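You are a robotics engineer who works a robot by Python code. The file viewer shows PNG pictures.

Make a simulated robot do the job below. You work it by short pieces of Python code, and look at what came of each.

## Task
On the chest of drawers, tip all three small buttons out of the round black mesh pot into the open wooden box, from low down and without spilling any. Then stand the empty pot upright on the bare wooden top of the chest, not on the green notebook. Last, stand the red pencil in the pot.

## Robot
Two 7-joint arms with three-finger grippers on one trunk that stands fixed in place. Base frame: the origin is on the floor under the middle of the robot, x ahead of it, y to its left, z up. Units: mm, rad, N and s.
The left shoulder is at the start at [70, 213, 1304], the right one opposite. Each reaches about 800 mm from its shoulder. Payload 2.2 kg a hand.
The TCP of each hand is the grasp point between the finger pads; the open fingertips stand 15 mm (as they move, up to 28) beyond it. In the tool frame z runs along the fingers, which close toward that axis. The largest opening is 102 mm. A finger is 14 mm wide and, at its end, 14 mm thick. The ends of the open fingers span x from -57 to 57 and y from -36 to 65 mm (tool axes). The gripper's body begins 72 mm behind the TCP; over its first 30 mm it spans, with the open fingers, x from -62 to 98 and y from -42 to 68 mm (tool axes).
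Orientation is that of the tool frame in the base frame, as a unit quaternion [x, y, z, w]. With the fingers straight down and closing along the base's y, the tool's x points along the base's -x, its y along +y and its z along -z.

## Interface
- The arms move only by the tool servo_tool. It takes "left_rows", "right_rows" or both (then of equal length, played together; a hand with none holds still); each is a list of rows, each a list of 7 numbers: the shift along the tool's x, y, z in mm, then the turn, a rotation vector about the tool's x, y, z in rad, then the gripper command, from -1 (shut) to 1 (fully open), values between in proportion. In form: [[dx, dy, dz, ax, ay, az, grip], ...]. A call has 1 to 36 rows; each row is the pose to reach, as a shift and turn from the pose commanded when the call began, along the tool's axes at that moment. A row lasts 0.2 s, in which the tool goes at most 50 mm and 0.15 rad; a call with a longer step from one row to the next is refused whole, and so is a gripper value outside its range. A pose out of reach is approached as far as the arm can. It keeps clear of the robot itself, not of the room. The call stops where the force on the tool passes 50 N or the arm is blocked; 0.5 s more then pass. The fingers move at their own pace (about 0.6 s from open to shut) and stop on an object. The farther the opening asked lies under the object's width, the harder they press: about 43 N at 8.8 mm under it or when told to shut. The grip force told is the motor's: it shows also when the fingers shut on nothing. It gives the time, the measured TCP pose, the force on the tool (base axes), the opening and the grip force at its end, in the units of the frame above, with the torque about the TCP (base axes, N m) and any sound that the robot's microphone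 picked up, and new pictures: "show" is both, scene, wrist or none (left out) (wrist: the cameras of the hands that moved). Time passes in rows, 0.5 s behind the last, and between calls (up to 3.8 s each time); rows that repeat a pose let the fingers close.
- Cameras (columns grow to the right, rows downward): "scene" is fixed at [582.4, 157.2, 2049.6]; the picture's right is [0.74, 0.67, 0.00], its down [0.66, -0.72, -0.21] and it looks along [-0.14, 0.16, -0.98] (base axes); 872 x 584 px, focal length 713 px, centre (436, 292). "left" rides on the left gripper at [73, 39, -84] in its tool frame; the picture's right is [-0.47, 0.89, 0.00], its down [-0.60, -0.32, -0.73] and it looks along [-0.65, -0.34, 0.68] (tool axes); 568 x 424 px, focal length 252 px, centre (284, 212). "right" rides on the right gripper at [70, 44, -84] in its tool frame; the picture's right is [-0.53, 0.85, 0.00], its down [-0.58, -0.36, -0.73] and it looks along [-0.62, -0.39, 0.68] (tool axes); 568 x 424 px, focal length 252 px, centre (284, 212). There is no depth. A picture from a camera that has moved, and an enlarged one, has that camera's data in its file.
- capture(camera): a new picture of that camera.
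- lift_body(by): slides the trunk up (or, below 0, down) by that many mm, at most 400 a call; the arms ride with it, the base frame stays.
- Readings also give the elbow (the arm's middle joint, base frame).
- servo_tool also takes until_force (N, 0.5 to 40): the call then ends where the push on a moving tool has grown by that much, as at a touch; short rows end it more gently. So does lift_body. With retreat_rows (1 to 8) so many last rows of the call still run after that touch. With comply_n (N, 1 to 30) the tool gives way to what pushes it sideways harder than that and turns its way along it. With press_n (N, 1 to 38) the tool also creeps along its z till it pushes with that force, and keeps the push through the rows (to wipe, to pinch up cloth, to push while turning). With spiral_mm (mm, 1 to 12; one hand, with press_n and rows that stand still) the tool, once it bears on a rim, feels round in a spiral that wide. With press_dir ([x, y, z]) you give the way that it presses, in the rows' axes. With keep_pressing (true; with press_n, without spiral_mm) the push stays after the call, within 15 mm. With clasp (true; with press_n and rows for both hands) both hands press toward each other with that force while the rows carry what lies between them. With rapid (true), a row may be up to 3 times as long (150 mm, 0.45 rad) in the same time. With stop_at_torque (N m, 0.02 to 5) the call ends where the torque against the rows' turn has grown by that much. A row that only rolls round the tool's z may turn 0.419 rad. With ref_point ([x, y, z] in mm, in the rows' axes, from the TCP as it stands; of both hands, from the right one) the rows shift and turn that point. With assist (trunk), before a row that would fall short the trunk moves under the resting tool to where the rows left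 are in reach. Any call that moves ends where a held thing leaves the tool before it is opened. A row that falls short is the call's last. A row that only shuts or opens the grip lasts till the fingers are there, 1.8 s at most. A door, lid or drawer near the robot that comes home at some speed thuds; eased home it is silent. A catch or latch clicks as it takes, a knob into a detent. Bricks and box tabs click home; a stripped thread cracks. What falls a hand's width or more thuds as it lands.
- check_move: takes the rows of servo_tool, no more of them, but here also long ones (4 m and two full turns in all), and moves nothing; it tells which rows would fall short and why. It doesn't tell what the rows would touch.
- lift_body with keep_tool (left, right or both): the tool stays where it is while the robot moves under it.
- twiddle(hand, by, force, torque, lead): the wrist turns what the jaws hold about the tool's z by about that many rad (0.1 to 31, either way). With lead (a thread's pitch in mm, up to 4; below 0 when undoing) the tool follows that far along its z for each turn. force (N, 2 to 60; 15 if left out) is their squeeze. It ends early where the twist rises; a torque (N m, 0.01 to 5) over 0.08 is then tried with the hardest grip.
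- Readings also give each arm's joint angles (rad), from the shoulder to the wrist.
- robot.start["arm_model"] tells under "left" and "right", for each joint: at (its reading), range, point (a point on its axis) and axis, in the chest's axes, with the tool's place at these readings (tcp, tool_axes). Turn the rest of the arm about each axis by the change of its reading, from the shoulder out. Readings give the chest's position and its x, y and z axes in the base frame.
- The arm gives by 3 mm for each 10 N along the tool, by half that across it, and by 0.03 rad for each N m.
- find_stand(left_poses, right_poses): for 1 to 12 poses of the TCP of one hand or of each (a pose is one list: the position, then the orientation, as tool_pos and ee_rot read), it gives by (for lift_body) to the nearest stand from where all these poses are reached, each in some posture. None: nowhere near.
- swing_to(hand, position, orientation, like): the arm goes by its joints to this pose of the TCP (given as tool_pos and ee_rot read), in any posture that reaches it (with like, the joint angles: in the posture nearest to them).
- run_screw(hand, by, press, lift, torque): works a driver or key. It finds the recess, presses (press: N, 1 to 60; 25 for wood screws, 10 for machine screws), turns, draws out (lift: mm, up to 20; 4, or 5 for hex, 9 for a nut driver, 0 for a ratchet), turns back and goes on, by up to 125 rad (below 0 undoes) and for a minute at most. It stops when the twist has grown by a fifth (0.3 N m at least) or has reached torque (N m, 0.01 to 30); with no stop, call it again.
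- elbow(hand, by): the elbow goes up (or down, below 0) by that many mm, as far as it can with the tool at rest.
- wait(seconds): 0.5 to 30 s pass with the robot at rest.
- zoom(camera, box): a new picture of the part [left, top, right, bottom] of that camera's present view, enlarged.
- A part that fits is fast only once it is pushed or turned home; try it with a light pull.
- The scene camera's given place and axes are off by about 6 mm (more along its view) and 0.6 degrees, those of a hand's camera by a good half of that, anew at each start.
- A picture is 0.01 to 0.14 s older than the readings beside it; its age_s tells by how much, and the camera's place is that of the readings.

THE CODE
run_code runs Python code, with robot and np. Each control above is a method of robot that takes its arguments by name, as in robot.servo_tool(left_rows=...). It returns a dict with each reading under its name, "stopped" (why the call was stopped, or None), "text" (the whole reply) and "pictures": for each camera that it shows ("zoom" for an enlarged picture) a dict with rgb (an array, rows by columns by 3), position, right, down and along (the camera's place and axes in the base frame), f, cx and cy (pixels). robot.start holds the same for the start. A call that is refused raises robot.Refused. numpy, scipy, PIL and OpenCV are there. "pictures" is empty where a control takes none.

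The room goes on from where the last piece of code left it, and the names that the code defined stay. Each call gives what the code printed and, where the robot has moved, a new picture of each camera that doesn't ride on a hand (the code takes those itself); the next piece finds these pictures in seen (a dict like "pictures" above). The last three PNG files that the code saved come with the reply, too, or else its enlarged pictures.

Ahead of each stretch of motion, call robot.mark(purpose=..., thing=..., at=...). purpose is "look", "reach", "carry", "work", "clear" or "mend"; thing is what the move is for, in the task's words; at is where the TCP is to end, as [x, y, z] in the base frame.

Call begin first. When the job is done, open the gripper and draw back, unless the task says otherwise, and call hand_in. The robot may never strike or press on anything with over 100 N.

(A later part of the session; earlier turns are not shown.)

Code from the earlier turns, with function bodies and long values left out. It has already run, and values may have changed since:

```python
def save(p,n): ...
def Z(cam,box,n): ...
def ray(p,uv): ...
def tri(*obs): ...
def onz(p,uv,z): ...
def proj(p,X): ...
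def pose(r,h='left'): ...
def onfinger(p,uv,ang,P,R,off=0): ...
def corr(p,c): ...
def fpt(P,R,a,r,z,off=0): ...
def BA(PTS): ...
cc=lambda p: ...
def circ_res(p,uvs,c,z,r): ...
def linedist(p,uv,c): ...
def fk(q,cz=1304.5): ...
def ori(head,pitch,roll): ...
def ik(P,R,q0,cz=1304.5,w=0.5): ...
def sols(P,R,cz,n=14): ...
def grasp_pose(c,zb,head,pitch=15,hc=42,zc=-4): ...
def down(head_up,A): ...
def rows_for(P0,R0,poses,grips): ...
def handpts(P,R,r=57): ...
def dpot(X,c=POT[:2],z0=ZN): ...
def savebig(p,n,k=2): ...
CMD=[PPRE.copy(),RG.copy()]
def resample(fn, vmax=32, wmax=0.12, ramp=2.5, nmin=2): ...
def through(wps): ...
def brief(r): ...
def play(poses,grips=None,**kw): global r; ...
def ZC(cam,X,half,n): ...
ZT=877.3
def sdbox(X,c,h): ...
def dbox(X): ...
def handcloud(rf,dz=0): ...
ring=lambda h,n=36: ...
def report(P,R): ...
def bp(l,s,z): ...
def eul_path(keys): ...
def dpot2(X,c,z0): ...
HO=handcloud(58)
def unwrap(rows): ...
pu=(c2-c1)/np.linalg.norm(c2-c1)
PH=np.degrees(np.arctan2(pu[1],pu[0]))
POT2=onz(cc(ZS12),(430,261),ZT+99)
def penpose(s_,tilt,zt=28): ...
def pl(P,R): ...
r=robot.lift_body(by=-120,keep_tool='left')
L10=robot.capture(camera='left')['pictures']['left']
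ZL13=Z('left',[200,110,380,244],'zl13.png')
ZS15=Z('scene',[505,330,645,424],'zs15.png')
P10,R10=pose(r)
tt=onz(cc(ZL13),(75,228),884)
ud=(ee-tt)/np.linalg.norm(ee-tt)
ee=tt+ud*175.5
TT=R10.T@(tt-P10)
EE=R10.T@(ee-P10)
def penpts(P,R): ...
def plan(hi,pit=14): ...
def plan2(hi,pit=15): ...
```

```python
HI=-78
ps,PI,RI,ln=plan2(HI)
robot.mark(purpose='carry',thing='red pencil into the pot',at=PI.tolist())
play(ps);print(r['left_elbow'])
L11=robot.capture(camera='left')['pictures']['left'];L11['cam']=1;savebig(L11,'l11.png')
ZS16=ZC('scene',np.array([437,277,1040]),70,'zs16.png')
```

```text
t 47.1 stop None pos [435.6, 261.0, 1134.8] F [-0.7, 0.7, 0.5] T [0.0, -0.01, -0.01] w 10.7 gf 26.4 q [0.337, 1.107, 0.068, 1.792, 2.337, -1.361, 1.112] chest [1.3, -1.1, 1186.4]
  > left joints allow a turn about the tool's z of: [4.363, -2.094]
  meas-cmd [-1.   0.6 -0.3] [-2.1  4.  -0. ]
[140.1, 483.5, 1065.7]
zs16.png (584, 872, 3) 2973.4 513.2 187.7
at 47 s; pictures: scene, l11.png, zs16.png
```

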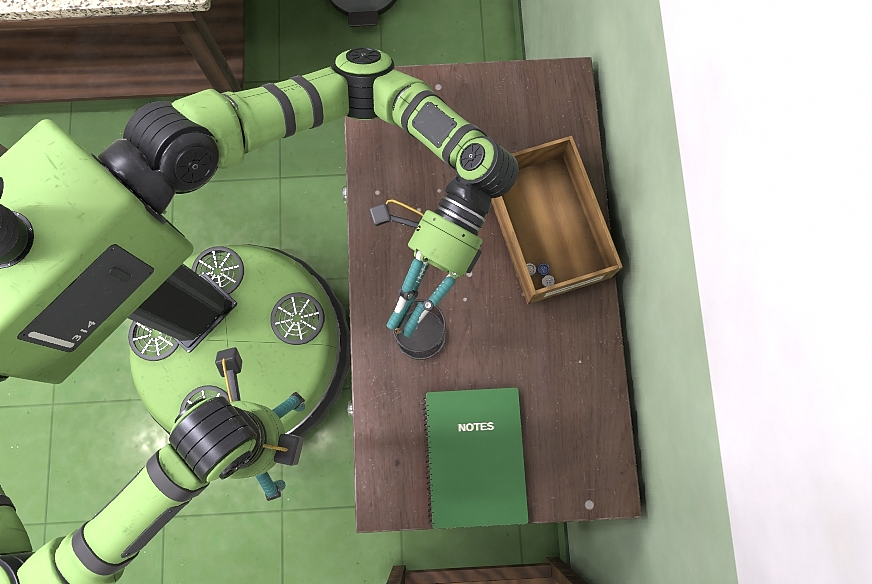

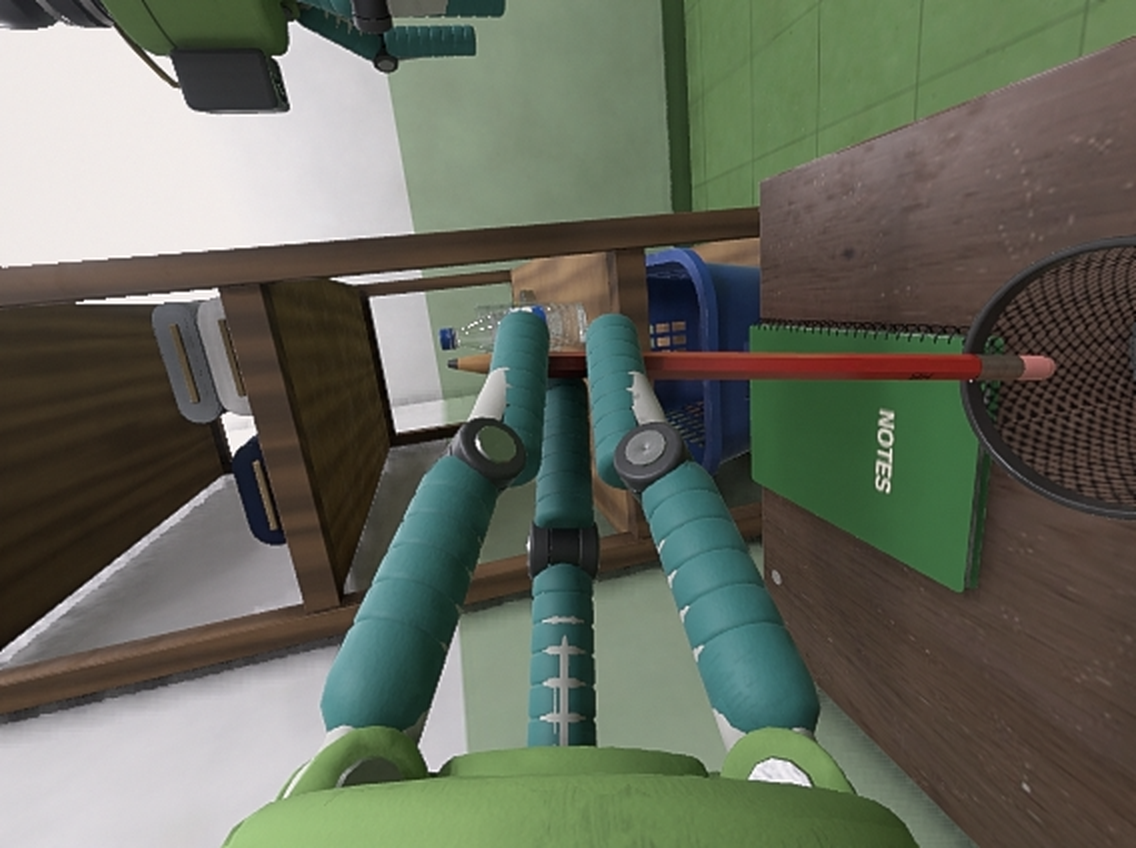

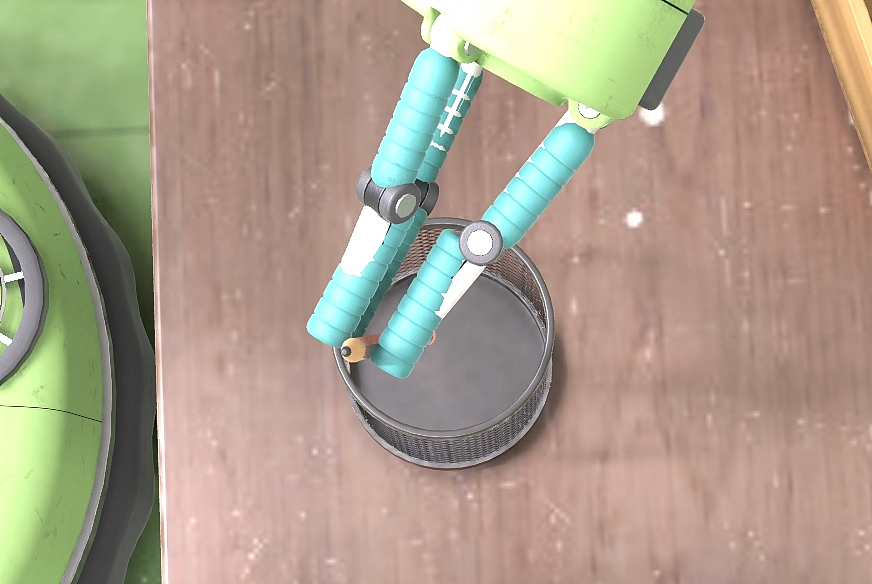

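```python
P11,R11=pose(r)
e1,a=tri((cc(ZS16),(425,337)),(cc(L11),(526,183.5)));t1,b=tri((cc(ZS16),(346,351)),(cc(L11),(224,182)))
print(e1,a,P11+R11@EE,t1,b,P11+R11@TT,np.linalg.norm(e1-t1))
dz=e1[2]-881;dv=(t1-e1)/np.linalg.norm(t1-e1);atrim=e1+dv*96/dv[2];print('shaft at rim level, from centre',atrim[:2]-POT2[:2])
if np.linalg.norm(e1[:2]-POT2[:2])<18 and np.linalg.norm(atrim[:2]-POT2[:2])<33.5:
    P0=CMD[0].copy()
    pd,_=resample(through([(P0,RI),(P0+[0,0,-(dz-8)],RI)]),vmax=22,ramp=2)
    play(pd);print(r['left_elbow'])
    if not r['stopped']:
        P0=CMD[0].copy()
        play([(P0+[0,0,-1.8*k],RI) for k in range(1,9)],until_force=2)
        CMD[0]=np.array([*P0[:2],CMD[0][2]]);CMD[1]=RI
    L12=robot.capture(camera='left')['pictures']['left'];L12['cam']=1;savebig(L12,'l12.png')
    ZS17=ZC('scene',np.array([437,277,980]),60,'zs17.png')
```

```text
[436.8 268.7 989.7] [0.2, 0.2] [437.3 270.3 992. ] [ 445.1  231.7 1161.9] [0.0, 0.0] [ 446.6  231.6 1162.9] 176.3593266858386
shaft at rim level, from centre [  4.5 -29. ]
t 49.0 stop None pos [434.8, 261.4, 1034.9] F [-0.3, -0.9, -0.7] T [-0.01, 0.0, 0.02] w 10.7 gf 27.0 q [0.131, 0.988, 0.079, 1.737, 2.243, -1.363, 0.887] chest [1.3, -1.0, 1186.4]
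  > left joints allow a turn about the tool's z of: [4.014, -2.443]
  meas-cmd [-1.8  1.   0.5] [-2.1  4.  -0. ]
[122.2, 466.3, 1027.6]
t 50.6 stop stopped in row 6 (left hand): the force on the tool changed by as much as was asked; the commanded pose now lies on the row's line, as far along as the tool got pos [434.0, 260.8, 1029.7] F [0.4, 0.1, 0.0] T [-0.03, -0.04, 0.0] w 10.7 gf 26.6 q [0.126, 0.979, 0.073, 1.733, 2.234, -1.36, 0.876] chest [1.3, -1.0, 1186.3]
  > left joints allow a turn about the tool's z of: [4.014, -2.443]
  > stopped in row 6 (left hand): the force on the tool changed by as much as was asked; the commanded pose now lies on the row's line, as far along as the tool got
  meas-cmd [0. 0. 0.] [0. 0. 0.]
zs17.png (584, 872, 3) 3469.0 521.2 136.3
at 51 s; pictures: scene, l12.png, zs17.png
```

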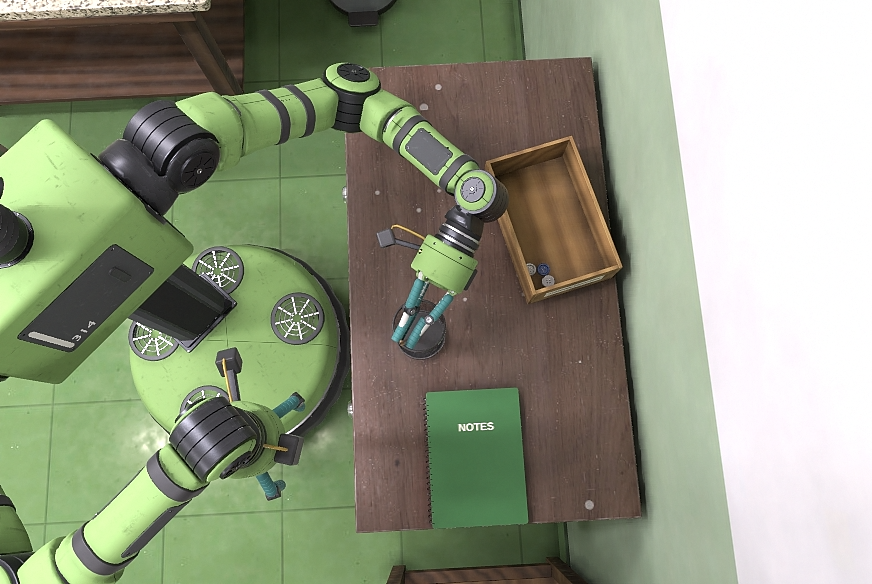

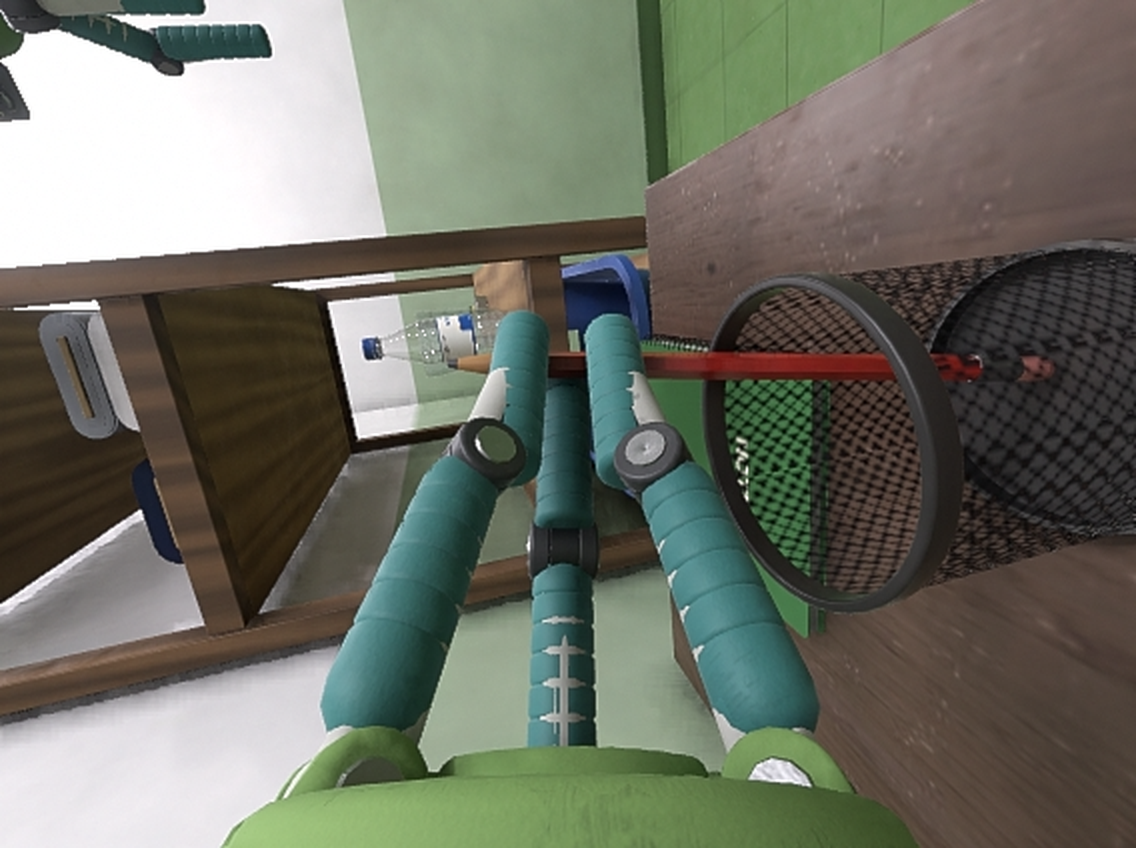

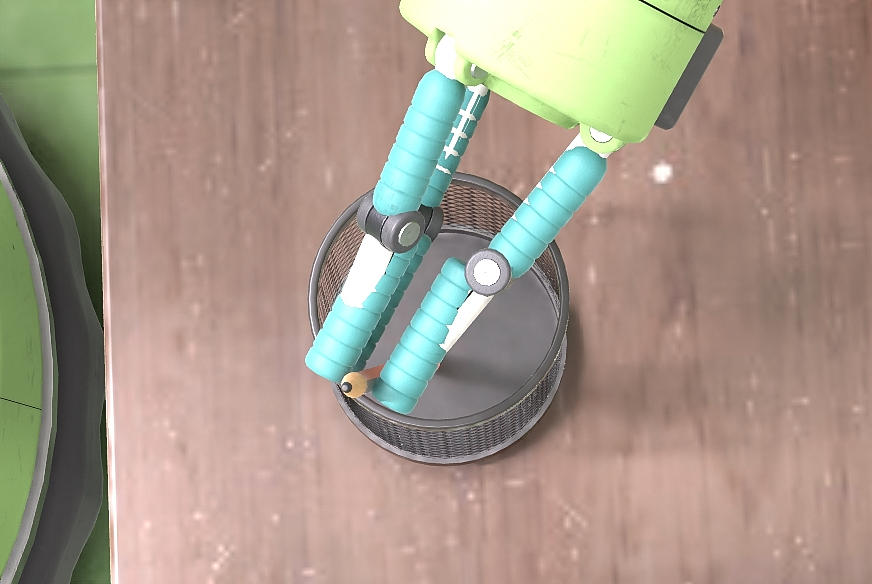

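```python
P0=CMD[0].copy();zz=RI[:,2]
PE=P0-zz*115+[-10,0,70]
pe,_=resample(through([(P0,RI),(P0-zz*35+[0,0,6],RI),(PE,RI)]),vmax=26,ramp=2.5);n=len(pe)
g=list(np.interp(np.arange(n),[0,2,n-1],[-0.35,-0.35,1.0]))
print([ (round((dpot2(handcloud(7+51*(1+gg)/2,5*(1-gg))[:,:3]@R.T+P,POT2,ZT+2)-HO[:,3]).min()),round((dbox(handcloud(7+51*(1+gg)/2)[:,:3]@R.T+P)-HO[:,3]).min())) for (P,R),gg in zip(pe,g)])
ck=robot.check_move(left_rows=rows_for(CMD[0],CMD[1],pe,g))['text'];print(ck)
if 'every row is in reach' in ck:
    robot.mark(purpose='clear',thing='red pencil',at=PE.tolist())
    play([(P0,RI)]+pe,[-0.35]+g)
    L13=robot.capture(camera='left')['pictures']['left'];L13['cam']=1;savebig(L13,'l13.png')
    ZS18=Z('scene',[340,120,660,400],'zs18.png')
    ZS19=ZC('scene',np.array([437,277,960]),55,'zs19.png')
```

```text
[(22, 89), (29, 84), (40, 81), (46, 86), (59, 96), (77, 108), (97, 122), (109, 132), (112, 136)]
every row is in reach
t 53.3 stop None pos [402.8, 369.2, 1131.5] F [0.5, -0.1, 0.1] T [0.0, -0.03, 0.0] w 99.4 gf 0.0 q [0.108, 1.189, 0.351, 1.529, 2.452, -1.649, 0.932] chest [1.3, -1.0, 1186.4]
  > left joints allow a turn about the tool's z of: [4.189, -2.269]
  meas-cmd [-0.8  0.1  2. ] [ 3.5 -4.8 -0.1]
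zs18.png (584, 872, 3) 1486.7 302.5 358.7
zs19.png (584, 872, 3) 3784.4 526.3 106.2
at 53 s; pictures: scene, l13.png, zs18.png, zs19.png
```

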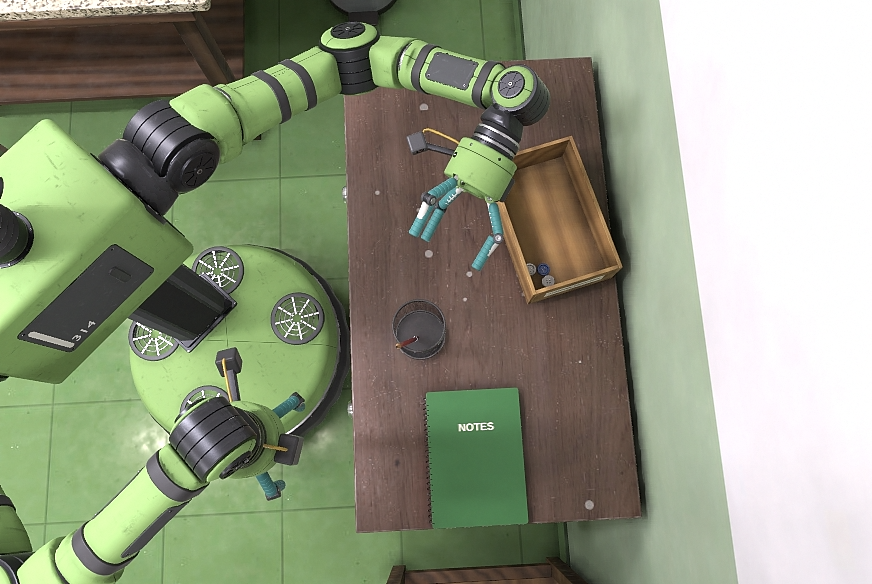

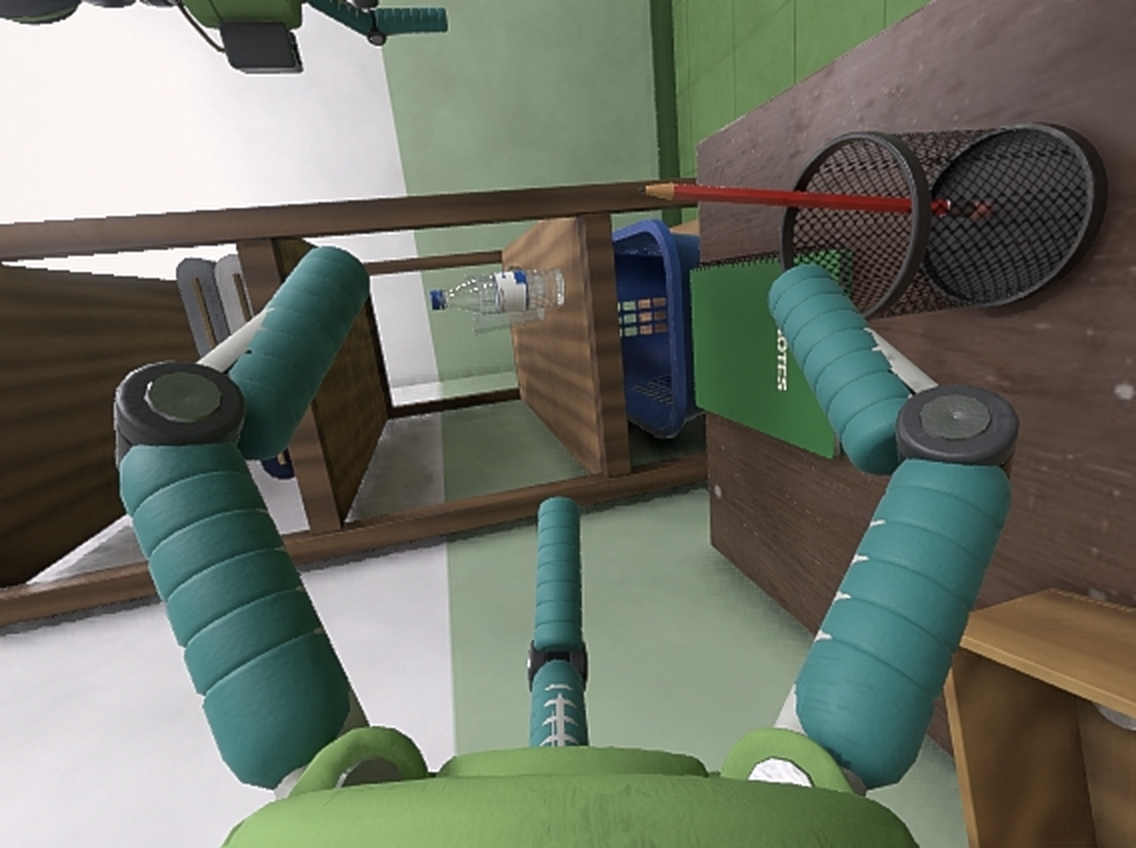

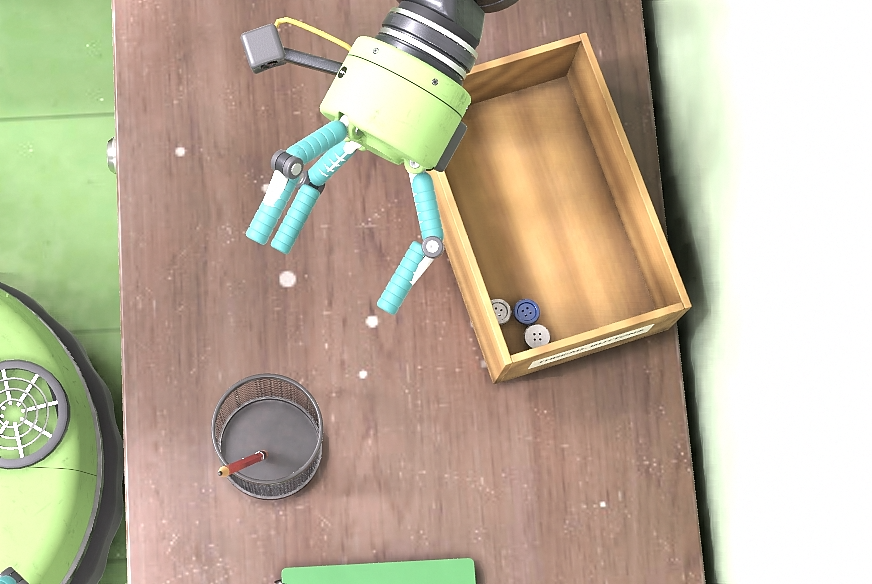

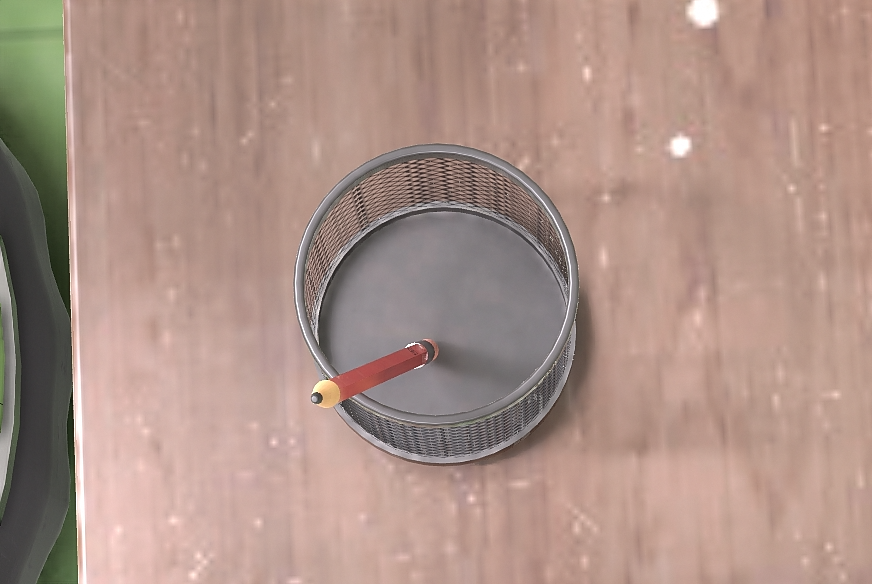

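```python
ZS20=ZC('scene',np.array([437,277,960]),55,'zs20.png')
print(np.abs(ZS20['rgb'].astype(float)-ZS19['rgb'].astype(float)).mean())
```

```text
zs20.png (584, 872, 3) 3784.4 526.3 106.2
0.9402216601734322
at 53 s; pictures: zs20.png
```

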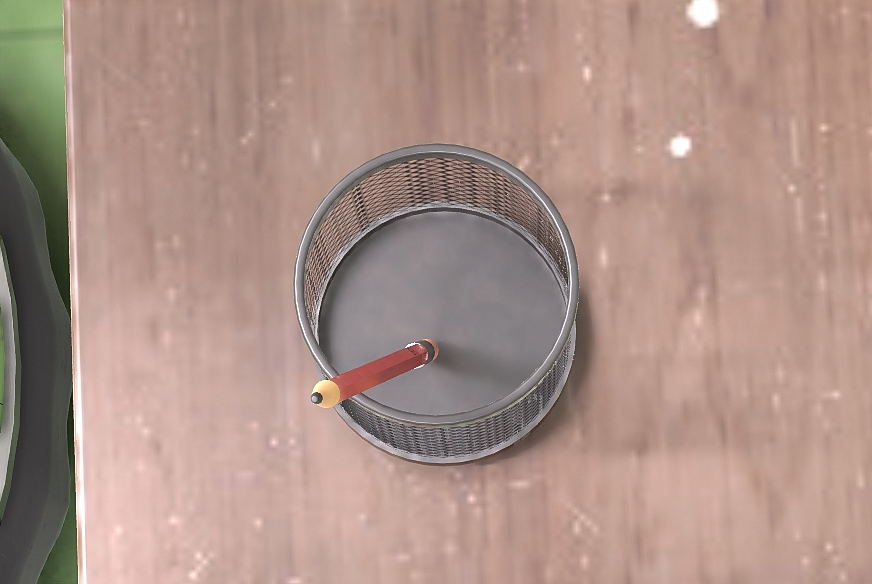

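Request:
hand_in()

```text
Handed in.
```

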